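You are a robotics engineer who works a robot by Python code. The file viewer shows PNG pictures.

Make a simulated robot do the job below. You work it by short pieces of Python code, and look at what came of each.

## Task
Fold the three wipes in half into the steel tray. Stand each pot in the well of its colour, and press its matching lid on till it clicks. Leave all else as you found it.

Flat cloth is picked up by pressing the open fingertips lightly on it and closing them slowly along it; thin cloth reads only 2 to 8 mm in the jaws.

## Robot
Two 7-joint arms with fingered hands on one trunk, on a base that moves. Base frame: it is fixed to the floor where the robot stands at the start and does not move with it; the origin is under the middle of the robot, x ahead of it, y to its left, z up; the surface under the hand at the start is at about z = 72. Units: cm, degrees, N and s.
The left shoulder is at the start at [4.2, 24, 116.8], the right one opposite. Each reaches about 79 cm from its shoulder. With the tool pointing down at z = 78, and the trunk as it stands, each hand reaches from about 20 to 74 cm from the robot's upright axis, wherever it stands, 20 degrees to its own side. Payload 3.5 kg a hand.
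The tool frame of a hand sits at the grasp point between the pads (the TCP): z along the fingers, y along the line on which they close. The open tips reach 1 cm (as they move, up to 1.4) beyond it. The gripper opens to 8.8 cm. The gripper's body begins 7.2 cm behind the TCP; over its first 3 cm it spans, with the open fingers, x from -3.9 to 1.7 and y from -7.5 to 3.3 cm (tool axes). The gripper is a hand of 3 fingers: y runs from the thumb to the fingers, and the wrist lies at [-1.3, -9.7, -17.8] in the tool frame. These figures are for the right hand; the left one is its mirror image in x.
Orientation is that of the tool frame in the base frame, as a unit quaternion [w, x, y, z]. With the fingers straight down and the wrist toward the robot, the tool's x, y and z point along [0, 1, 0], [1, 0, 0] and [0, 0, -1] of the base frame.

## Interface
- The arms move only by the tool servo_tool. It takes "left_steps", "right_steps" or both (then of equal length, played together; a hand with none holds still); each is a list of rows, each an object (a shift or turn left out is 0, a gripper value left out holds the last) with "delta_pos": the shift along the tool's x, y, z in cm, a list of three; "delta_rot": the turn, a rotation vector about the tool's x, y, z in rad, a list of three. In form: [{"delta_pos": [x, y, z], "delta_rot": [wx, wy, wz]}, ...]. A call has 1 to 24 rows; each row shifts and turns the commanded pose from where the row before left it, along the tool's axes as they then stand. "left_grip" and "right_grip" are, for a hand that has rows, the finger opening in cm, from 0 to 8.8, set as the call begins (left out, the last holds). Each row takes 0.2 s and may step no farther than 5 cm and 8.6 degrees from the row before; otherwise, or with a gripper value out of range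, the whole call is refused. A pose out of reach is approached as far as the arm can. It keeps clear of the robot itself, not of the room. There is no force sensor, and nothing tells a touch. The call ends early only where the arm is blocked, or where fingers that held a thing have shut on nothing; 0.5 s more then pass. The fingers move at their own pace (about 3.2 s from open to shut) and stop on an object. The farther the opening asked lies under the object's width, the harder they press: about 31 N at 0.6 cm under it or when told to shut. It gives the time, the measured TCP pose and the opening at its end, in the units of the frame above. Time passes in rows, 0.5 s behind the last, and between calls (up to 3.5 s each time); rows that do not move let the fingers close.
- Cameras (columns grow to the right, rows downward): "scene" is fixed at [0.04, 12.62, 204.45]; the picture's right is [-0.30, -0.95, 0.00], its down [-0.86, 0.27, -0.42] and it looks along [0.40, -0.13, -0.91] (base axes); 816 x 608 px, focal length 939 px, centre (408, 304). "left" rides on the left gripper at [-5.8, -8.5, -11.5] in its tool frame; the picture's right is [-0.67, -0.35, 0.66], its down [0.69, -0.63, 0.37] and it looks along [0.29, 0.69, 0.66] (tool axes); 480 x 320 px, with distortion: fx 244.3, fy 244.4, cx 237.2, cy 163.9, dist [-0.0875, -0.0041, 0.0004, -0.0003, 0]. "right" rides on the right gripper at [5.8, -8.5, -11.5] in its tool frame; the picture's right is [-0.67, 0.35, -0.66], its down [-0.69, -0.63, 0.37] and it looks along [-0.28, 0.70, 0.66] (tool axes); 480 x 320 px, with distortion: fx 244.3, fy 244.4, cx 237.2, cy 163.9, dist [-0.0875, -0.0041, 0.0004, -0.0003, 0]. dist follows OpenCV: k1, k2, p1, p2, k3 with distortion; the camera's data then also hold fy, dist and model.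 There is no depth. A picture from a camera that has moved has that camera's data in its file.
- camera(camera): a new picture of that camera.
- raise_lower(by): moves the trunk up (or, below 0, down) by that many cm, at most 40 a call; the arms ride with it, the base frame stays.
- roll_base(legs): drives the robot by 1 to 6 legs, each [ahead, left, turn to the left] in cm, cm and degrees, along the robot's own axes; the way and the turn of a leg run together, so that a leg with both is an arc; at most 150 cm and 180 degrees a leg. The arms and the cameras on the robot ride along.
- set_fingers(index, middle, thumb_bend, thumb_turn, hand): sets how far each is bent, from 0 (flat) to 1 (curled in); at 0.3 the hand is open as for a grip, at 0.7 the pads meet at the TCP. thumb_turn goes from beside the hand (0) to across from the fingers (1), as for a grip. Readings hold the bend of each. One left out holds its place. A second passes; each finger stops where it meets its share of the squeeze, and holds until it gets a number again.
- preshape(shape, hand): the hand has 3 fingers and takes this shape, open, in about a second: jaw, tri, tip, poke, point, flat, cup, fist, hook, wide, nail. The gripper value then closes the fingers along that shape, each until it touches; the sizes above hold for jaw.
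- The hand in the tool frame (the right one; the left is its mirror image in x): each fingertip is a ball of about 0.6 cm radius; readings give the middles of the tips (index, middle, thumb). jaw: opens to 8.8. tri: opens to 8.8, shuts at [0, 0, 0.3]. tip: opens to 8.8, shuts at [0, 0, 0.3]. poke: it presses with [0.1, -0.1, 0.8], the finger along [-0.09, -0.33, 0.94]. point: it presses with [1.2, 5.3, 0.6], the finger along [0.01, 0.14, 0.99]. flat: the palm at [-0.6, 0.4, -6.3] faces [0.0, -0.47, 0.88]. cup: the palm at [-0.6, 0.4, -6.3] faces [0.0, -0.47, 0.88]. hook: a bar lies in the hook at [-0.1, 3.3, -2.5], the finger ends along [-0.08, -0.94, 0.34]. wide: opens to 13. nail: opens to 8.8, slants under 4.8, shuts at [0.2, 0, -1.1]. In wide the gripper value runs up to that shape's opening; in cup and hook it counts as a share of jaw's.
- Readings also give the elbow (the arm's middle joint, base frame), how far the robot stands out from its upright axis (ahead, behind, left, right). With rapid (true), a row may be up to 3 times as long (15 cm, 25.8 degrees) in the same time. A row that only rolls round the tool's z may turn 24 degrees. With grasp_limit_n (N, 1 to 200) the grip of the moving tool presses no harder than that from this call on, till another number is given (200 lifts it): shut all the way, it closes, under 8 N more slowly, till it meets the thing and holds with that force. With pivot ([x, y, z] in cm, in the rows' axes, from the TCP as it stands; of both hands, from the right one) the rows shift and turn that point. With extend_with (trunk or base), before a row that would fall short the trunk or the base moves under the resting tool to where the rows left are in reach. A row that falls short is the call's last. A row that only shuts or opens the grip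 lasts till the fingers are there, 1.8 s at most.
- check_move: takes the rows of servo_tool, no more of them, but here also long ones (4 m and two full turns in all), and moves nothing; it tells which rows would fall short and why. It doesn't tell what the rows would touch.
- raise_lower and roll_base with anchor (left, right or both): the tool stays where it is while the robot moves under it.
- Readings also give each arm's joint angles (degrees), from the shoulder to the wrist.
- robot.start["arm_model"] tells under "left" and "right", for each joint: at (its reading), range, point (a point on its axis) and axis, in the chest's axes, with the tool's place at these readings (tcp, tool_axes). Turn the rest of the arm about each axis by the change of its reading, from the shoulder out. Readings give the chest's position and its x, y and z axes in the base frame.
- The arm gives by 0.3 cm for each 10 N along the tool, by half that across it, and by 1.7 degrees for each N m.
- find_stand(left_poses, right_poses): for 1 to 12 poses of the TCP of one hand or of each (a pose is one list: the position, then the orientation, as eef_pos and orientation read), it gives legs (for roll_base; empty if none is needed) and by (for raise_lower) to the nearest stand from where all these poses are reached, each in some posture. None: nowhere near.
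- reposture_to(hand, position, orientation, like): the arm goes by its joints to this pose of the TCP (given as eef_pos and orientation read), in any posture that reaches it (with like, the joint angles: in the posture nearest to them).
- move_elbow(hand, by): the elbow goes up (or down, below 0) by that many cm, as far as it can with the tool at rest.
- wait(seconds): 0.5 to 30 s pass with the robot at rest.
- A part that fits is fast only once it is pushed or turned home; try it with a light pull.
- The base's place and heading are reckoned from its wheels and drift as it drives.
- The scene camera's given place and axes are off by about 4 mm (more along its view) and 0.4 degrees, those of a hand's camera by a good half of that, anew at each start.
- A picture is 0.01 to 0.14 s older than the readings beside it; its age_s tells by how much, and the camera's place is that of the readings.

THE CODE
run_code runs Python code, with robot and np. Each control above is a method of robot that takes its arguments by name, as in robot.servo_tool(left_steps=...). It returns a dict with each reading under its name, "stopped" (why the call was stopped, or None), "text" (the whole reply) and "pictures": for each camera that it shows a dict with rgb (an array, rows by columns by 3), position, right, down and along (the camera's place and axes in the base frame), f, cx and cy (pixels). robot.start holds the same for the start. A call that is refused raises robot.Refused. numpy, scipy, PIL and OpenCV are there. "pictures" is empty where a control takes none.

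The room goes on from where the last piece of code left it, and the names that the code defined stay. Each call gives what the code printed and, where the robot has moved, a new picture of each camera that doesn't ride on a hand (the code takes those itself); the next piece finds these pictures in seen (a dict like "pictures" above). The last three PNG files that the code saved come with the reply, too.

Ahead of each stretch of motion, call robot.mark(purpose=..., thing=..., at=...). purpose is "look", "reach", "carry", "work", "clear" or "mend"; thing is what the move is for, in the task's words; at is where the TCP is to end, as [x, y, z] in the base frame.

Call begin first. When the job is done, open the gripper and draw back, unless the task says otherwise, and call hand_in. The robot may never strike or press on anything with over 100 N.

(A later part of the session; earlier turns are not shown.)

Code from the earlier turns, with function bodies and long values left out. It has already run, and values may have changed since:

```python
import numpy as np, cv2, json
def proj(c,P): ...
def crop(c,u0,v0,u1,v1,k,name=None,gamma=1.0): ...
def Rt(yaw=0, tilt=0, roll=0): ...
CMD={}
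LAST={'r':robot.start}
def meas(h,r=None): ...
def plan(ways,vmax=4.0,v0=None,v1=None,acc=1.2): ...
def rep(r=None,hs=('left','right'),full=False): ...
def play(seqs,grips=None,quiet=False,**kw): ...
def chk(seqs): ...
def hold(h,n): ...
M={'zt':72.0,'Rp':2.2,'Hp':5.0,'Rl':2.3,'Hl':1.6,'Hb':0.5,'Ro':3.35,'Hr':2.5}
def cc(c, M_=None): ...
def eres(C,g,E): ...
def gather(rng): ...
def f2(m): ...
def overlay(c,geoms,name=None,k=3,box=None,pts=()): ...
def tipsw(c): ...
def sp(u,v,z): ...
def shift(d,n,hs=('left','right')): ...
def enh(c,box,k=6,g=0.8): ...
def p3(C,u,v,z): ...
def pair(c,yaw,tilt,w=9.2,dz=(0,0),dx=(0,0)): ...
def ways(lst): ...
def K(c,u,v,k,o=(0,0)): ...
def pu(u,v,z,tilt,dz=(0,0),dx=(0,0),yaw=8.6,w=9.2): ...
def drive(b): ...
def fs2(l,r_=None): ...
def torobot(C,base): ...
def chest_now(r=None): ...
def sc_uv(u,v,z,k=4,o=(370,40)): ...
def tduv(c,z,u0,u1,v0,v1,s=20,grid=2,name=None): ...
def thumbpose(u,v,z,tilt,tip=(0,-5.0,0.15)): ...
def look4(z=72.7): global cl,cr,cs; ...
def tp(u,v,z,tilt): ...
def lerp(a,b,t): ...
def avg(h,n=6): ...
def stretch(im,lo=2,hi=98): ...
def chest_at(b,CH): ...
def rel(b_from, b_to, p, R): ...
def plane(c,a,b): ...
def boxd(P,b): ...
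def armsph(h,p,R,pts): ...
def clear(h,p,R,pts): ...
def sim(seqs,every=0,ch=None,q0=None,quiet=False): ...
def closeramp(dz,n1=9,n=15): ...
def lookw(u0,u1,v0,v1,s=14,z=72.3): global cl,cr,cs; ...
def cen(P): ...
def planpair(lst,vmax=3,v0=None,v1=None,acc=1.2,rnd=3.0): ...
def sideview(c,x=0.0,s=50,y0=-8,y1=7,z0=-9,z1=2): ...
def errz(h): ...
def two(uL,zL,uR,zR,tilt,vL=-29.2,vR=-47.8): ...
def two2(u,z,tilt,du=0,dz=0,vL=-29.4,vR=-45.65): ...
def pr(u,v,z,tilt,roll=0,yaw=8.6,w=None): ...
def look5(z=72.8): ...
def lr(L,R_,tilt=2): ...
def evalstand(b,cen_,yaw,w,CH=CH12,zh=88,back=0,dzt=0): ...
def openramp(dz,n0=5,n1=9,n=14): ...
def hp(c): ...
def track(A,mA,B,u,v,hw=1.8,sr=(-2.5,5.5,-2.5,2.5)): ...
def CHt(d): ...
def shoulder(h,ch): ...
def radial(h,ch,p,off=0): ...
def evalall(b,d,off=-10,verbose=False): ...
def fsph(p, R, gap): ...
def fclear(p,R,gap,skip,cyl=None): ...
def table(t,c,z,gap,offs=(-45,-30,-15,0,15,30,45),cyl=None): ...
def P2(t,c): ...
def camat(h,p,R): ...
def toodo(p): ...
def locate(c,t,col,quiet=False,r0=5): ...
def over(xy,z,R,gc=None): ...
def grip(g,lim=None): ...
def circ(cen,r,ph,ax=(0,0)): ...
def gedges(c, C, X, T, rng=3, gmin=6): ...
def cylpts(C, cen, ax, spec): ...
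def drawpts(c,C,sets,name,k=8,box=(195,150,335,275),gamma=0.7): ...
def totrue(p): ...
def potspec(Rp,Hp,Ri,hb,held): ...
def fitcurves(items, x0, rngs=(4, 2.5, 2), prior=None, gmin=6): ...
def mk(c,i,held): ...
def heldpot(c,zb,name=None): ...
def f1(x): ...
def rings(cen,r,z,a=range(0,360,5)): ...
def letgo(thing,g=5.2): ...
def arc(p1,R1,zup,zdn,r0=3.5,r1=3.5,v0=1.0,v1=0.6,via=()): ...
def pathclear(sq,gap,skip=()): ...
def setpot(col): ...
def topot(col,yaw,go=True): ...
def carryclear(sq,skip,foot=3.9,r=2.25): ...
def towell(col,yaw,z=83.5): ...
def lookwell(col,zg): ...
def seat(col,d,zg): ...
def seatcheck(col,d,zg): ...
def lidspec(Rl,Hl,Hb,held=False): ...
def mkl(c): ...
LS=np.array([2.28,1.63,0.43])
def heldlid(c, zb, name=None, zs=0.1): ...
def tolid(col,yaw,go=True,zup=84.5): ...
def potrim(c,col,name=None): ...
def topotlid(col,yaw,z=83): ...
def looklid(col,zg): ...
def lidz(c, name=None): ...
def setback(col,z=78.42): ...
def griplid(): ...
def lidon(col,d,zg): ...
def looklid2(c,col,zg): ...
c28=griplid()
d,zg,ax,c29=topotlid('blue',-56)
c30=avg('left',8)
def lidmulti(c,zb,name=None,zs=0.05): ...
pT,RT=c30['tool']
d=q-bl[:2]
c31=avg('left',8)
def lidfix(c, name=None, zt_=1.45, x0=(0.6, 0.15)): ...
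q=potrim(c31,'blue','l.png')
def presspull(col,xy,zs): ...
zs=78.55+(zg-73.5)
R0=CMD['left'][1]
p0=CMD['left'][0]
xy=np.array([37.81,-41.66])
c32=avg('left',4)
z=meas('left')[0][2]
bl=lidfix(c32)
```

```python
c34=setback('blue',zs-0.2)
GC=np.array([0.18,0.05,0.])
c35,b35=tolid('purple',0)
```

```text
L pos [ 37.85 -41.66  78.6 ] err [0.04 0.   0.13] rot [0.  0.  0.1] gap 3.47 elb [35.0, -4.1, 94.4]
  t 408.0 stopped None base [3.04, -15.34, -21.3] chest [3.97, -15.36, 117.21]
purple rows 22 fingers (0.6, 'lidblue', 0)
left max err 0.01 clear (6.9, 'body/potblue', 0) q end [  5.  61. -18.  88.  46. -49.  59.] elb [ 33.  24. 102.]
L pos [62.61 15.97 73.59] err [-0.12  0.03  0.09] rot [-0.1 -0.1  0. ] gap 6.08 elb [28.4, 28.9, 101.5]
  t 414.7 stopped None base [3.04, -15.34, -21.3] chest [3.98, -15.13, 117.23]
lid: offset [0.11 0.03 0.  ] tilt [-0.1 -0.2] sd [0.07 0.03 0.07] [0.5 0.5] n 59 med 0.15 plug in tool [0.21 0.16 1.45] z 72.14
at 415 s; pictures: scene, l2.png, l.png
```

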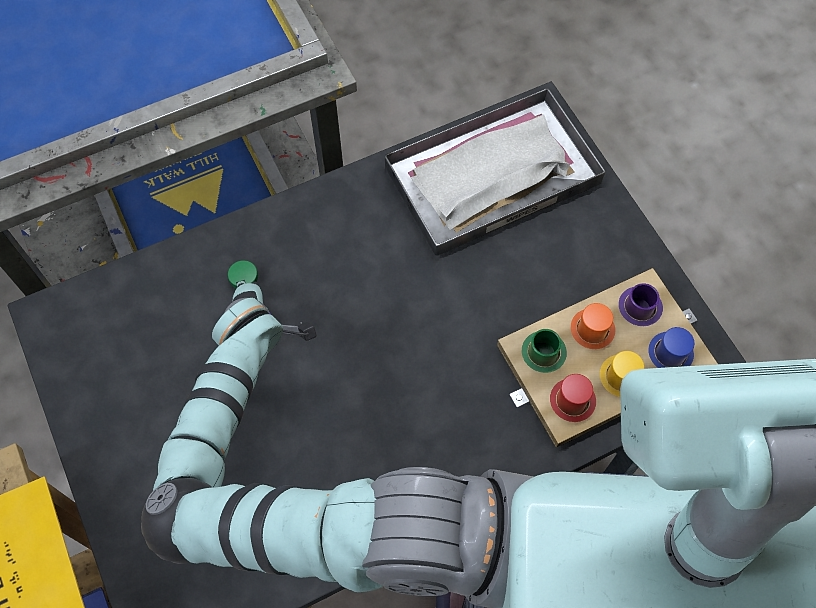

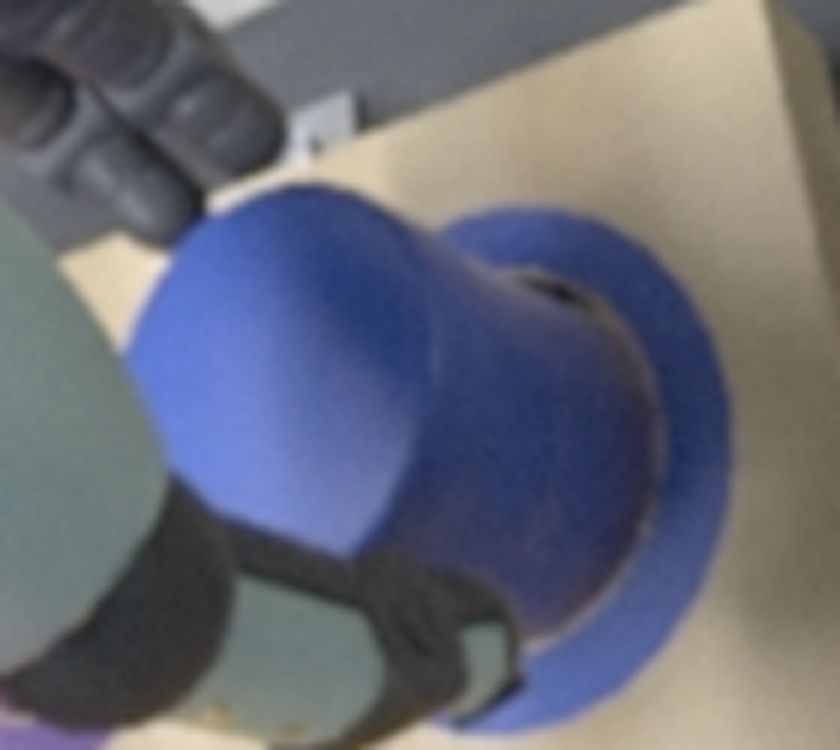

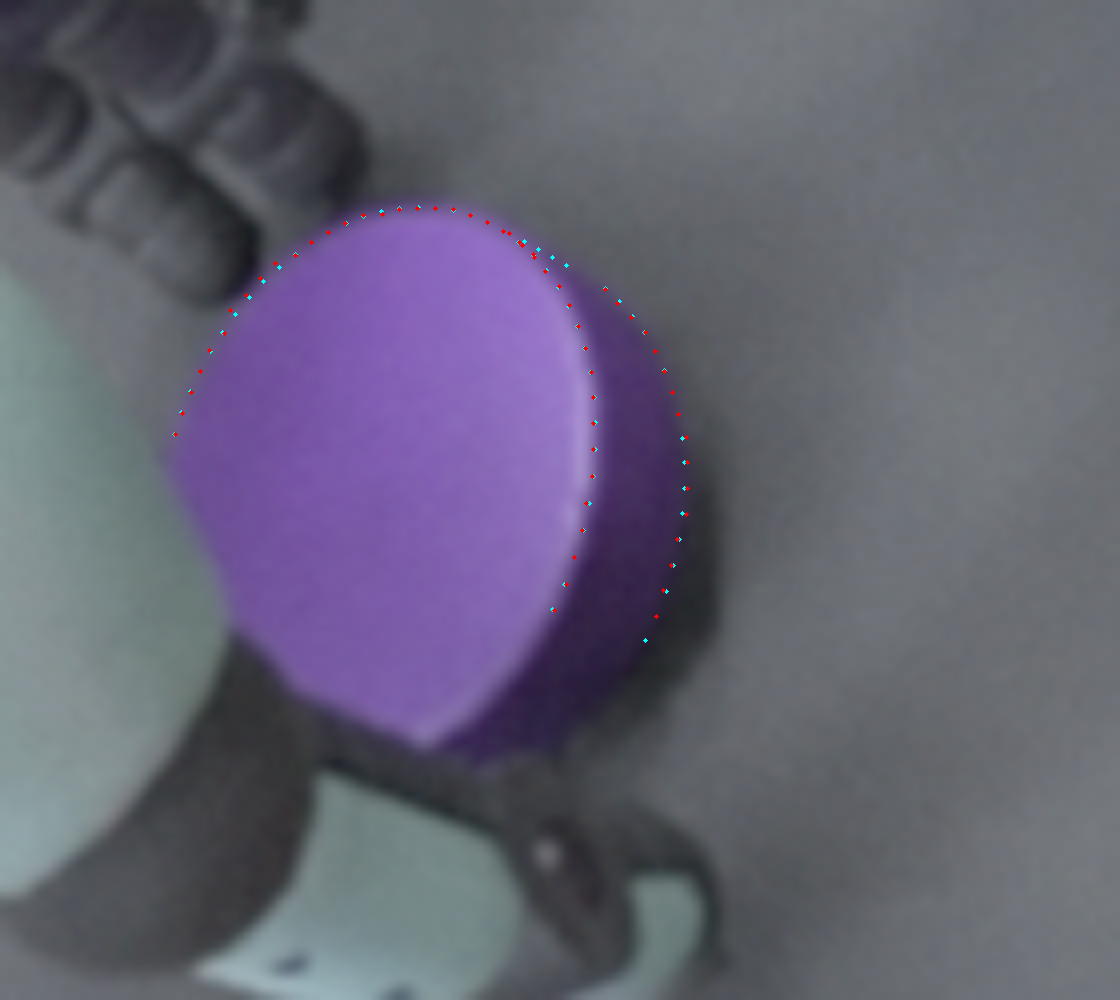

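```python
c36=griplid(); GC=np.array([0.27,0.1,0.])
d,zg,ax,c37=topotlid('purple',-52)
lidfix(c36,x0=(0.25,0.1)); bl=lidfix(c37,zt_=zg-M['zt']-0.02,x0=(0.27,0.1)); q=potrim(c37,'purple'); print('d',(q-bl[:2]).round(2))
```

```text
gap 3.22 [[-0.45, 2.38, 0.29], [1.07, 2.49, 0.21], [-0.02, -2.63, 0.29]]
lid: offset [-0.01  0.14  0.  ] tilt [0.6 0.6] sd [0.07 0.03 0.08] [0.5 0.6] n 59 med 0.17 plug in tool [0.32 0.03 1.46] z 72.15
rows 21 lid (1.3, 'potpurple', 20) fingers (1.8, 'potpurple', 20)
left max err 0.01 clear (8.1, 'body/potorange', 20) q end [ 52.  11. -54.  82.  43. -79.  61.] elb [37. -9. 97.]
L pos [ 46.61 -40.34  80.57] err [0.02 0.07 0.17] rot [ 0.1  0.1 -0.1] gap 3.17 elb [38.1, -3.3, 96.7]
  t 421.1 stopped None base [3.04, -15.34, -21.3] chest [4.01, -15.36, 117.17]
L pos [ 46.61 -40.34  80.57] err [0.02 0.07 0.17] rot [ 0.1  0.1 -0.1] gap 3.17 elb [38.1, -3.3, 96.7] q [51.4, 10.9, -53.5, 83.4, 43.6, -80.4, 60.6] tips [[-0.45, 2.38, 0.29], [1.05, 2.52, 0.33], [0.19, -2.56, 0.29]] bend [0.54, 0.53, 0.6, 1.0]
  t 421.1 stopped None base [3.04, -15.34, -21.3] chest [4.01, -15.36, 117.17]
lid: offset [ 0.18  0.16 -0.  ] tilt [ 1.7 -1.1] sd [0.02 0.02 0.01] [0.9 0.6] n 46 med 0.15 plug in tool [0.52 0.09 1.44] z 79.13
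wellpurple n 33 res -0.02+-0.21 moved [0.04 0.04] odo [ 46.9  -40.28]
pot against well [0.04 0.03] sd [0.01 0.01] n 52 med 0.32
correction [-0.12 -0.16]
lid in tool [0.31 0.02] tilt [0.6 0.6] dr -0.0 n 60 0.17
lid in tool [0.47 0.19] tilt [-3.5  4.7] dr -0.11 n 50 0.17
pot against well [0.04 0.03] sd [0.01 0.01] n 52 med 0.32
d [-0.15 -0.04]
at 421 s; pictures: scene, l2.png, l.png
```

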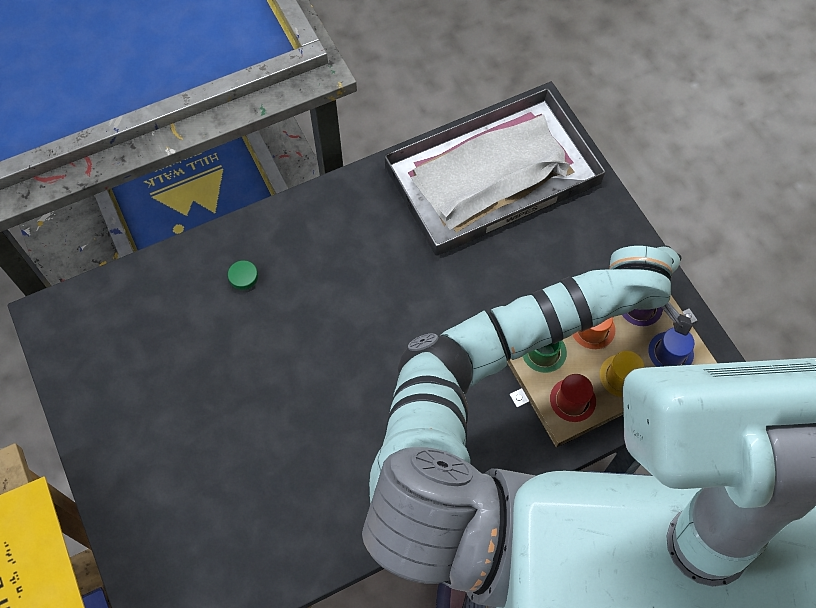

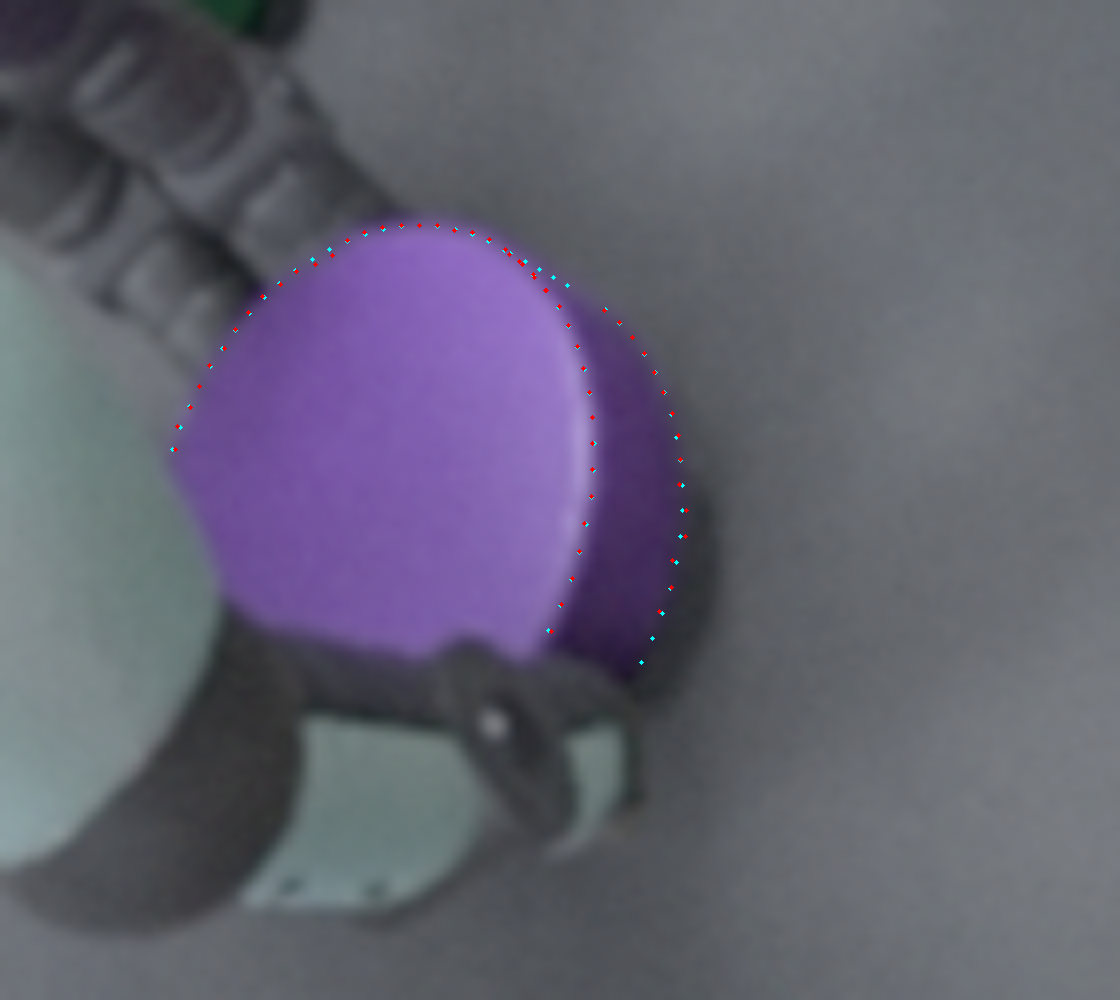

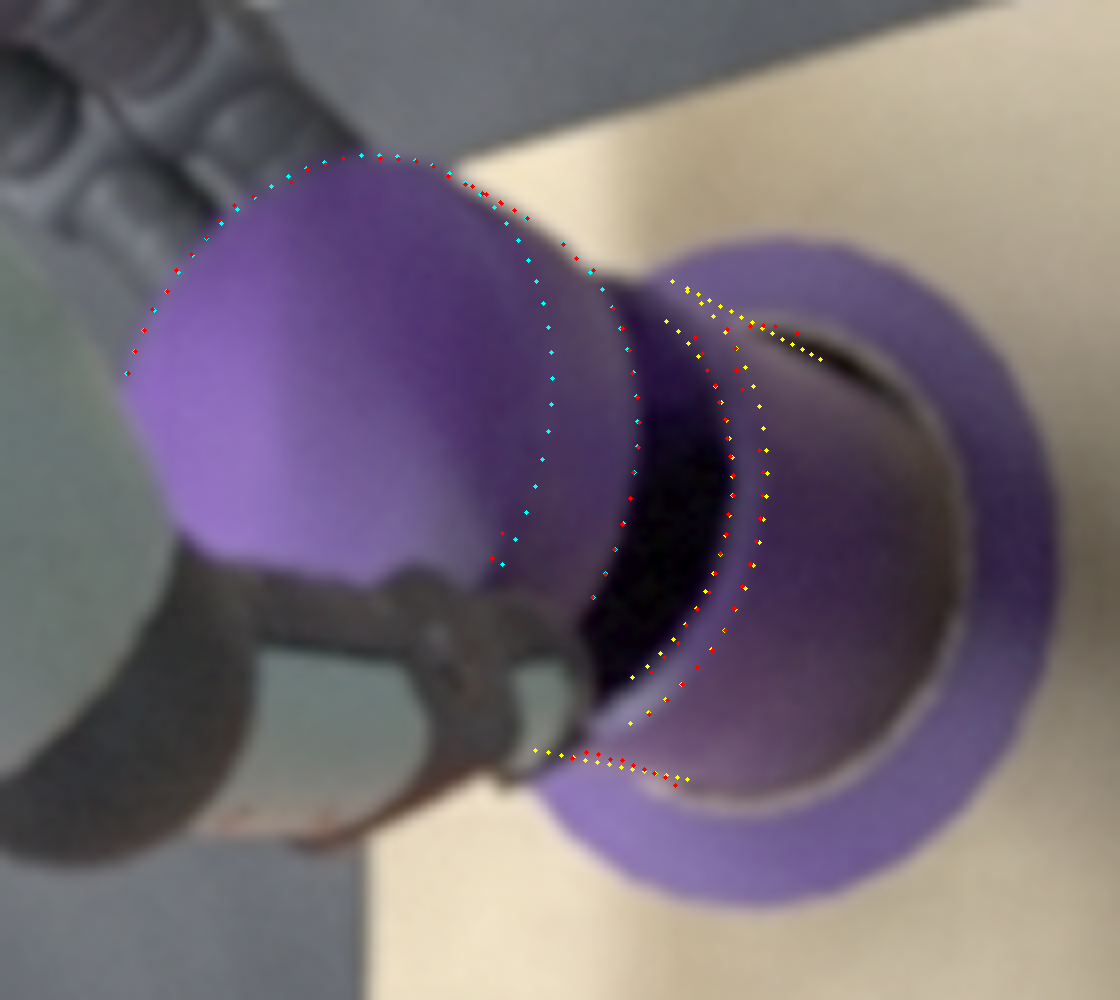

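```python
zs=lidon('purple',np.array([-0.09,-0.11]),zg)
```

```text
L pos [ 46.53 -40.5   78.73] err [ 0.03 -0.    0.17] rot [ 0.1  0.1 -0.1] gap 3.17 elb [37.6, -3.4, 96.3]
  t 422.2 stopped None base [3.04, -15.34, -21.3] chest [4.0, -15.36, 117.17]
touch: 0.07 over the seat
L pos [ 46.52 -40.55  78.4 ] err [ 0.02 -0.05  1.09] rot [-0.2 -0.1 -0.2] gap 3.22 elb [37.7, -3.5, 96.5]
  t 423.6 stopped None base [3.04, -15.34, -21.3] chest [3.73, -15.18, 117.27]
pressed: -0.26 [[-0.39, 2.29, 0.34], [1.01, 2.39, 0.22], [0.08, -2.52, 0.22]]
L pos [ 46.58 -40.49  79.67] err [0.08 0.01 0.16] rot [ 0.1  0.1 -0.1] gap 3.2 elb [38.0, -3.4, 96.7]
  t 424.9 stopped None base [3.04, -15.34, -21.3] chest [3.98, -15.36, 117.24]
at 425 s; pictures: scene, l.png, l2.png
```

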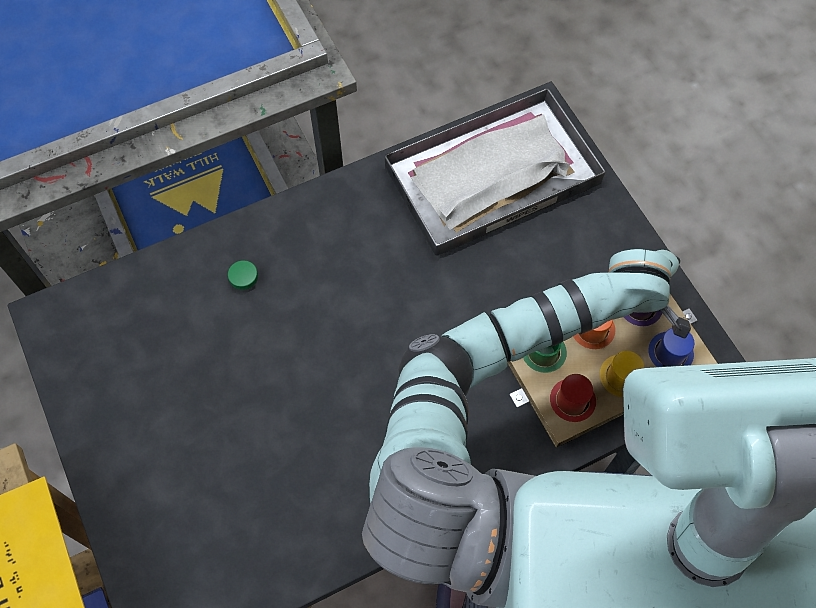

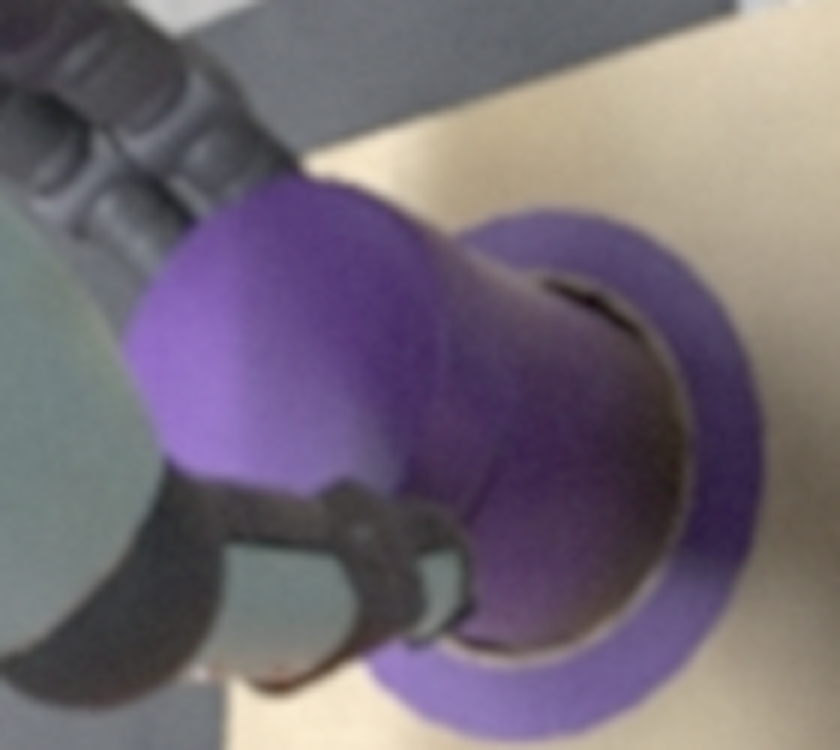

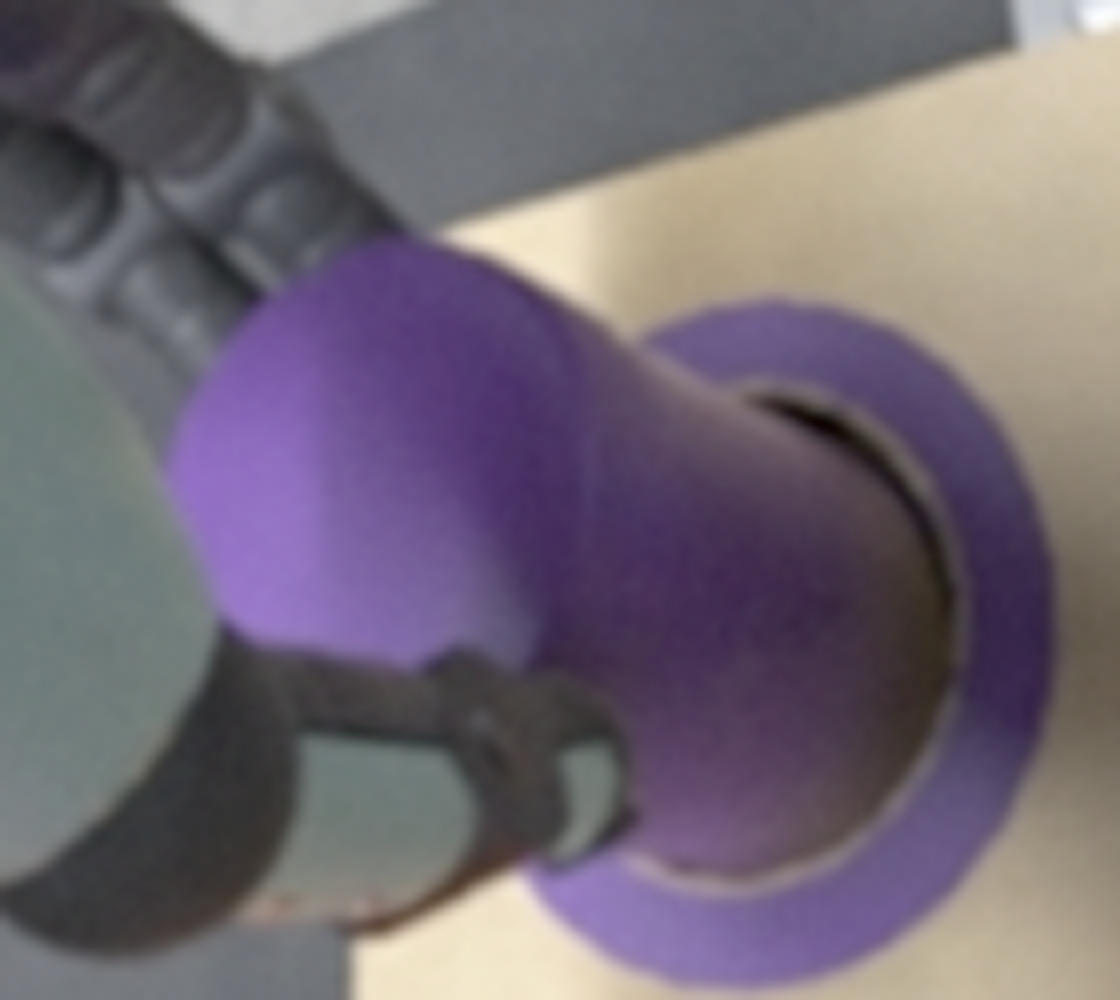

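```python
c38=setback('purple',zs-0.2)
GC=np.array([0.18,0.05,0.])
sq=tolid('green',0,go=False); o=chk(sq)
if o['text'].startswith('every row is in reach'): c39,b39=tolid('green',0)
```

```text
L pos [ 46.52 -40.48  78.61] err [0.02 0.02 0.15] rot [ 0.1  0.1 -0.1] gap 3.2 elb [37.7, -3.4, 96.4]
  t 425.8 stopped None base [3.04, -15.34, -21.3] chest [3.98, -15.35, 117.25]
green rows 22 fingers (0.7, 'lidgreen', 20)
left max err 0.01 clear (6.8, 'body/potpurple', 0) q end [ 24.  56. -24.  64.  57. -45.  40.] elb [ 38.  18. 101.]
check: every row is in reach
left fingertips at the last pose, as now bent (base frame): [[74.5, 15.7, 73.2], [74.5, 17.2, 73.2], [67.7, 16.2, 73.2]]
green rows 22 fingers (0.7, 'lidgreen', 20)
left max err 0.01 clear (6.8, 'body/potpurple', 0) q end [ 24.  56. -24.  64.  57. -45.  40.] elb [ 38.  18. 101.]
L pos [71.2  16.27 73.5 ] err [-0.07  0.05  0.  ] rot [-0.1  0.2 -0.2] gap 6.19 elb [34.9, 23.8, 100.8]
  t 432.6 stopped None base [3.04, -15.34, -21.3] chest [4.02, -15.15, 117.2]
lid: offset [ 0.03  0.02 -0.13] tilt [ 0.5 -0. ] sd [0.1  0.04 0.11] [0.5 0.7] n 59 med 0.12 plug in tool [0.2  0.09 1.49] z 72.01
at 433 s; pictures: scene, l2.png, l.png
```

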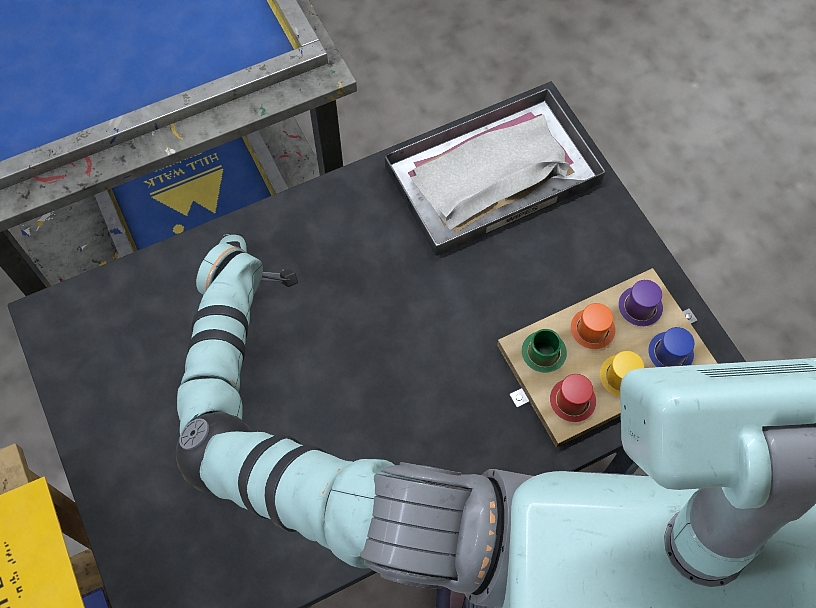

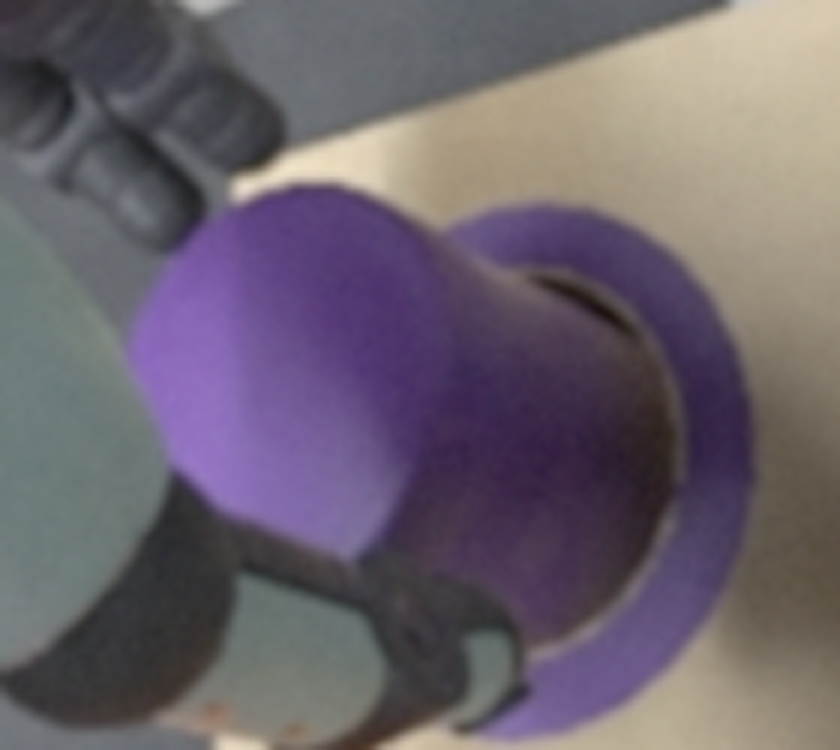

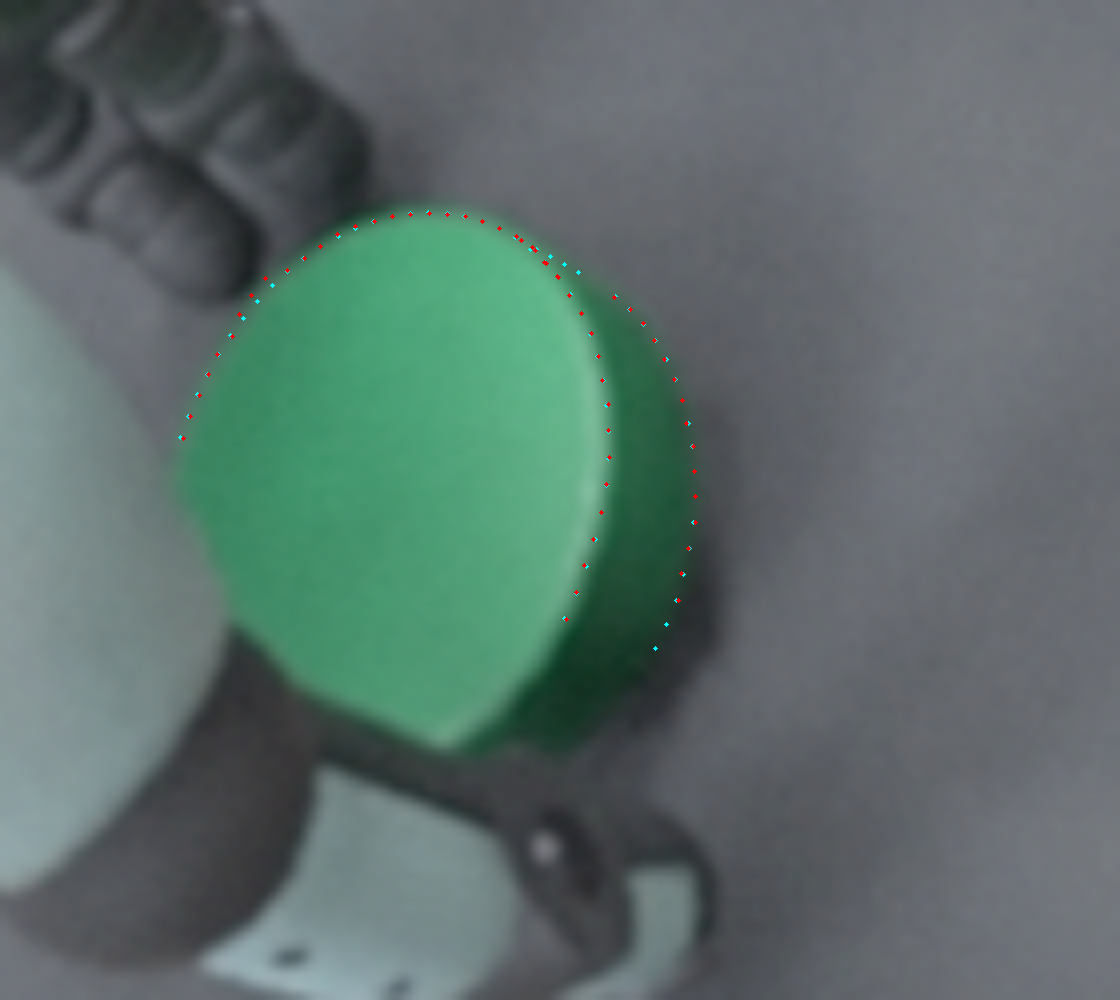

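```python
c40=griplid(); GC=np.array([0.3,0.07,0.])
d,zg,ax,c41=topotlid('green',-42)
lidfix(c40,zt_=zg-M['zt']-0.02,x0=(0.25,0.1)); bl=lidfix(c41,zt_=zg-M['zt']-0.02,x0=(0.27,0.1)); q=potrim(c41,'green'); print('d',(q-bl[:2]).round(2))
```

```text
gap 3.31 [[-0.57, 2.48, 0.31], [1.08, 2.5, 0.37], [0.04, -2.5, 0.19]]
lid: offset [ 0.09  0.06 -0.05] tilt [0.7 0. ] sd [0.07 0.03 0.07] [0.5 0.6] n 58 med 0.11 plug in tool [0.24 0.14 1.39] z 72.1
rows 18 lid (1.3, 'potgreen', 17) fingers (1.8, 'potgreen', 17)
left max err 0.01 clear (8.5, 'body/table', 0) q end [ 30.  32. -49. 118.  41. -93.  73.] elb [36.  7. 93.]
L pos [ 44.13 -23.59  80.44] err [-0.02  0.02  0.04] rot [ 0.  -0.1 -0.1] gap 3.22 elb [34.8, 12.1, 93.4]
  t 438.6 stopped None base [3.04, -15.34, -21.3] chest [3.96, -15.27, 117.25]
L pos [ 44.13 -23.59  80.44] err [-0.02  0.02  0.04] rot [ 0.  -0.1 -0.1] gap 3.22 elb [34.8, 12.1, 93.4] q [30.2, 32.0, -48.9, 118.4, 41.5, -93.4, 73.2] tips [[-0.57, 2.48, 0.31], [1.08, 2.5, 0.37], [0.04, -2.5, 0.19]] bend [0.54, 0.53, 0.55, 1.0]
  t 438.6 stopped None base [3.04, -15.34, -21.3] chest [3.96, -15.27, 117.25]
lid: offset [ 0.01 -0.11  0.  ] tilt [-0.8  0. ] sd [0.02 0.02 0.02] [0.8 0.3] n 54 med 0.14 plug in tool [0.22 0.15 1.31] z 79.13
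wellgreen n 29 res 0.09+-0.14 moved [-0.02  0.  ] odo [ 44.38 -23.44]
pot against well [0.11 0.1 ] sd [0.01 0.01] n 51 med 0.26
correction [0.09 0.19]
lid in tool [0.2  0.11] tilt [-0.3  0.8] dr -0.02 n 58 0.13
lid in tool [0.23 0.15] tilt [-0.2 -0.8] dr 0.01 n 54 0.19
pot against well [0.11 0.1 ] sd [0.01 0.01] n 51 med 0.26
d [0.09 0.18]
at 439 s; pictures: scene, l2.png, l.png
```

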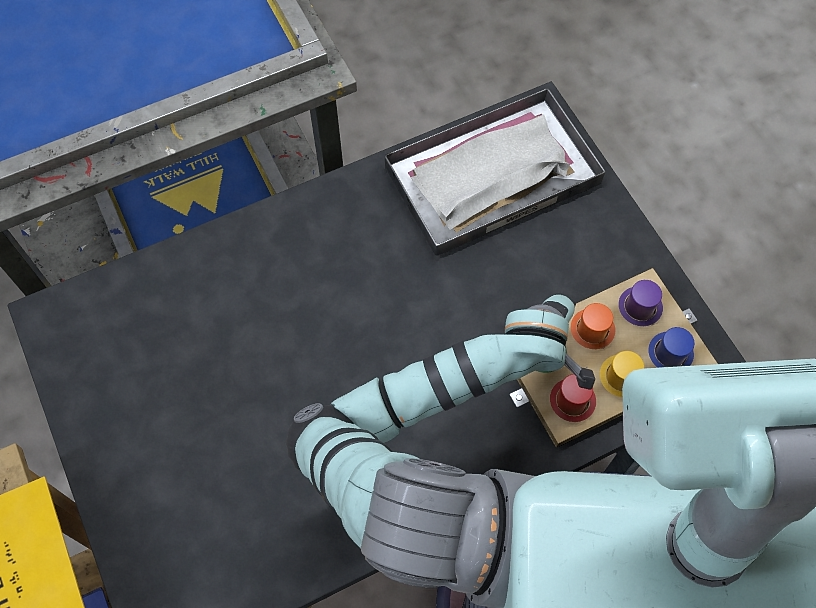

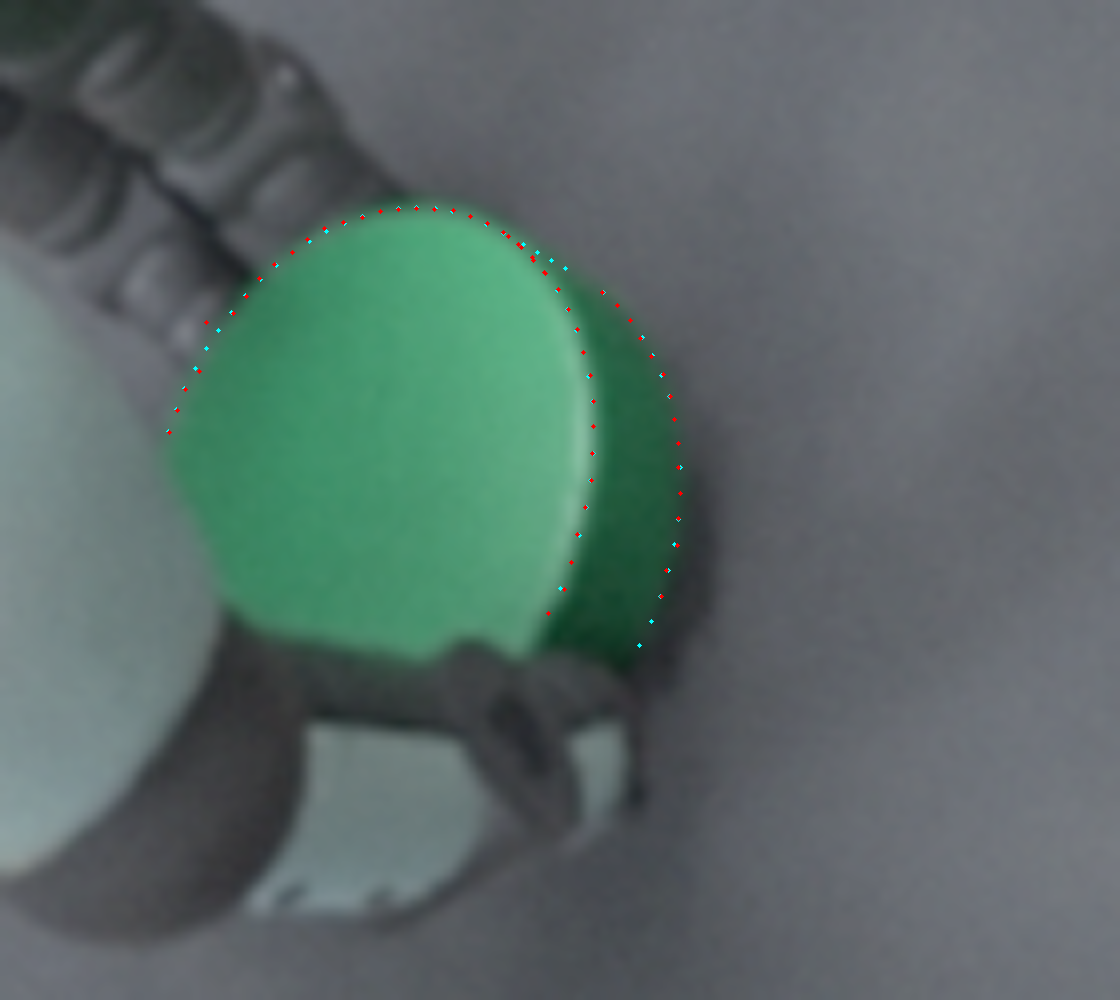

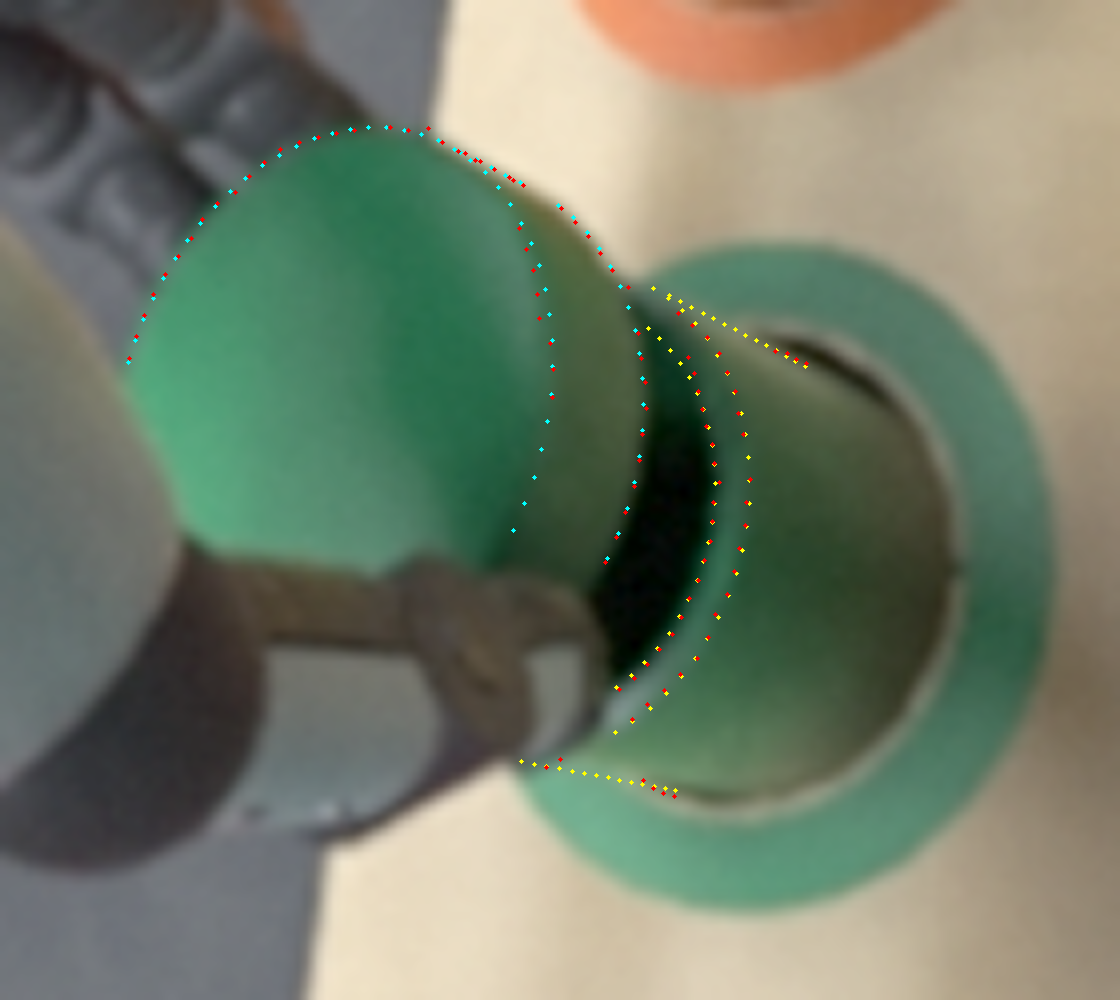

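```python
zs=lidon('green',np.array([0.09,0.18]),zg)
```

```text
L pos [ 44.24 -23.44  78.59] err [0.04 0.02 0.15] rot [ 0.  -0.1 -0.1] gap 3.22 elb [34.3, 12.4, 93.2]
  t 439.7 stopped None base [3.04, -15.34, -21.3] chest [3.95, -15.26, 117.26]
touch: 0.05 over the seat
L pos [ 44.2  -23.55  78.26] err [ 0.   -0.09  1.07] rot [-0.2 -0.3  0. ] gap 3.28 elb [34.5, 12.4, 93.3]
  t 440.9 stopped None base [3.04, -15.34, -21.2] chest [3.7, -15.19, 117.25]
pressed: -0.28 [[-0.4, 2.38, 0.29], [0.95, 2.42, 0.22], [0.1, -2.64, 0.19]]
L pos [ 44.14 -23.46  79.49] err [-0.06 -0.    0.1 ] rot [ 0.  -0.1 -0.1] gap 3.26 elb [34.6, 12.4, 93.4]
  t 442.3 stopped None base [3.04, -15.34, -21.3] chest [3.98, -15.27, 117.22]
at 442 s; pictures: scene, l.png, l2.png
```

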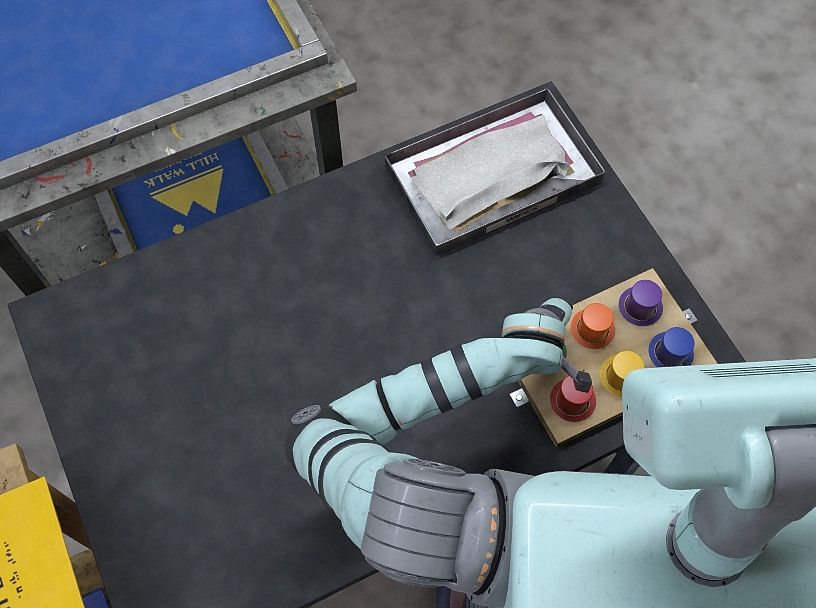

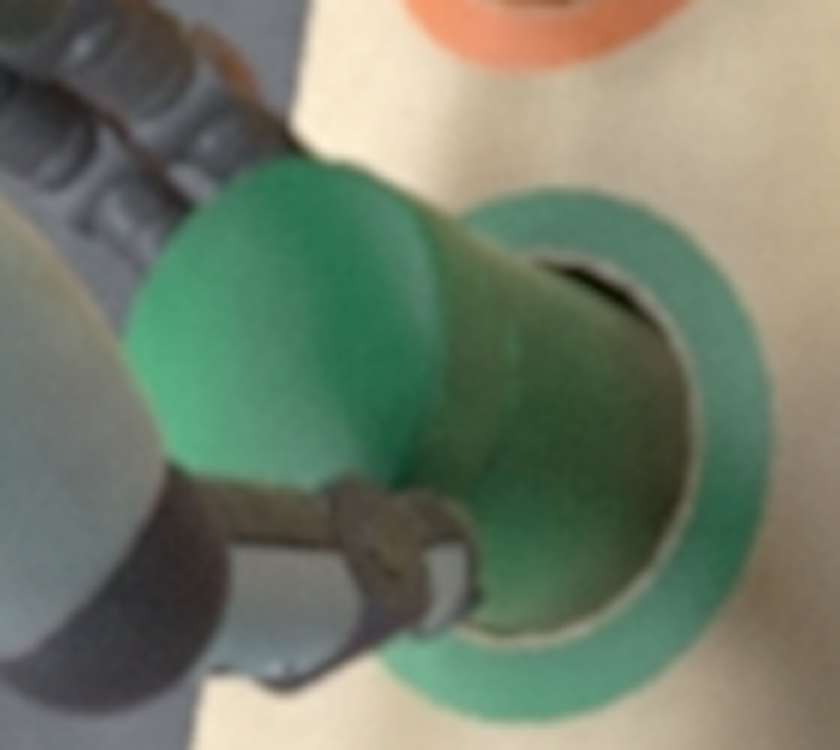

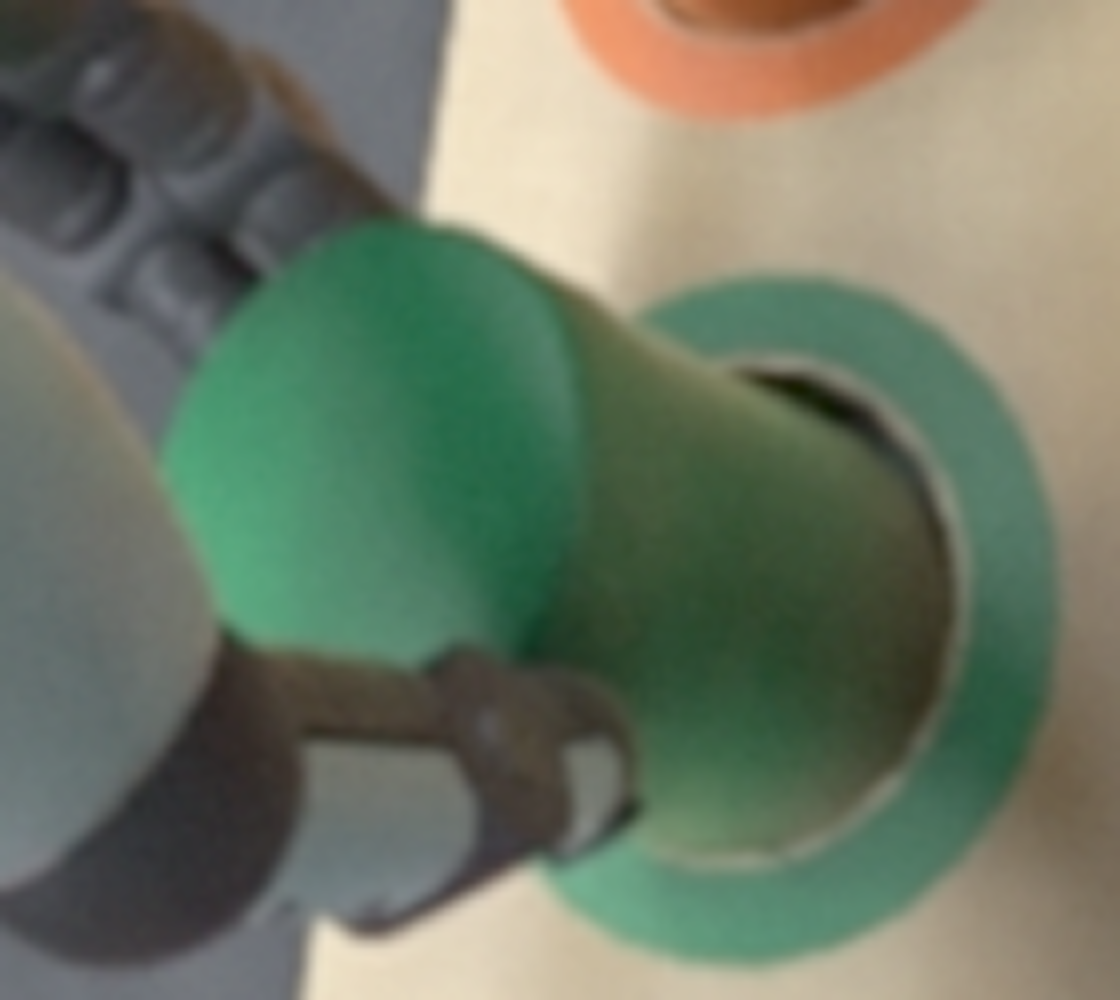

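```python
c42=setback('green',zs-0.15)
p0,R0=CMD['left']; pe=np.array([50.,-2.,93.]); Re=Rt(-50,5)
sq=plan({'left':[(np.r_[p0[:2],88],R0,4),(pe,Re)]},vmax=4.0,v0=1.0); sq['right']=hold('right',len(sq['left']))
print(pathclear(sq,7.5)); sim(sq)
robot.mark(purpose='clear',thing='green lid',at=pe.tolist())
play(sq,grips={'left':7.5,'right':7.5})
cs9=avg('scene',6); crop(cs9,370,60,740,460,4,'s.png',0.9)
c43=avg('left',6); c43['st']='S'; crop(c43,0,0,480,320,3,'l.png',0.9);
```

```text
L pos [ 44.23 -23.43  78.52] err [0.03 0.03 0.13] rot [ 0.  -0.1 -0.1] gap 3.26 elb [34.4, 12.5, 93.2]
  t 443.2 stopped None base [3.04, -15.34, -21.3] chest [3.97, -15.27, 117.22]
(1.4, 'lidgreen', 0)
left max err 0.01 clear (6.7, 'body/potgreen', 0) q end [  1.  73.  -2. 134.  79. -64.  34.] elb [ 33.  27. 108.]
right max err 0.00 clear (25.5, 'cam/potblue', 0) q end [ 47.  86. -54. 122.  53. -62.  89.] elb [-10. -69. 117.]
L pos [50.01 -1.91 93.07] err [0.01 0.09 0.07] rot [0.  0.2 0. ] gap 7.45 elb [28.7, 31.9, 107.8]
R pos [ 38.01 -63.97  94.01] err [0.01 0.03 0.01] rot [0.1 0.  0.1] gap 7.67 elb [-0.2, -69.5, 117.1]
  t 447.6 stopped None base [3.04, -15.34, -21.3] chest [3.99, -15.16, 117.1]
at 448 s; pictures: scene, l2.png, s.png, l.png
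```

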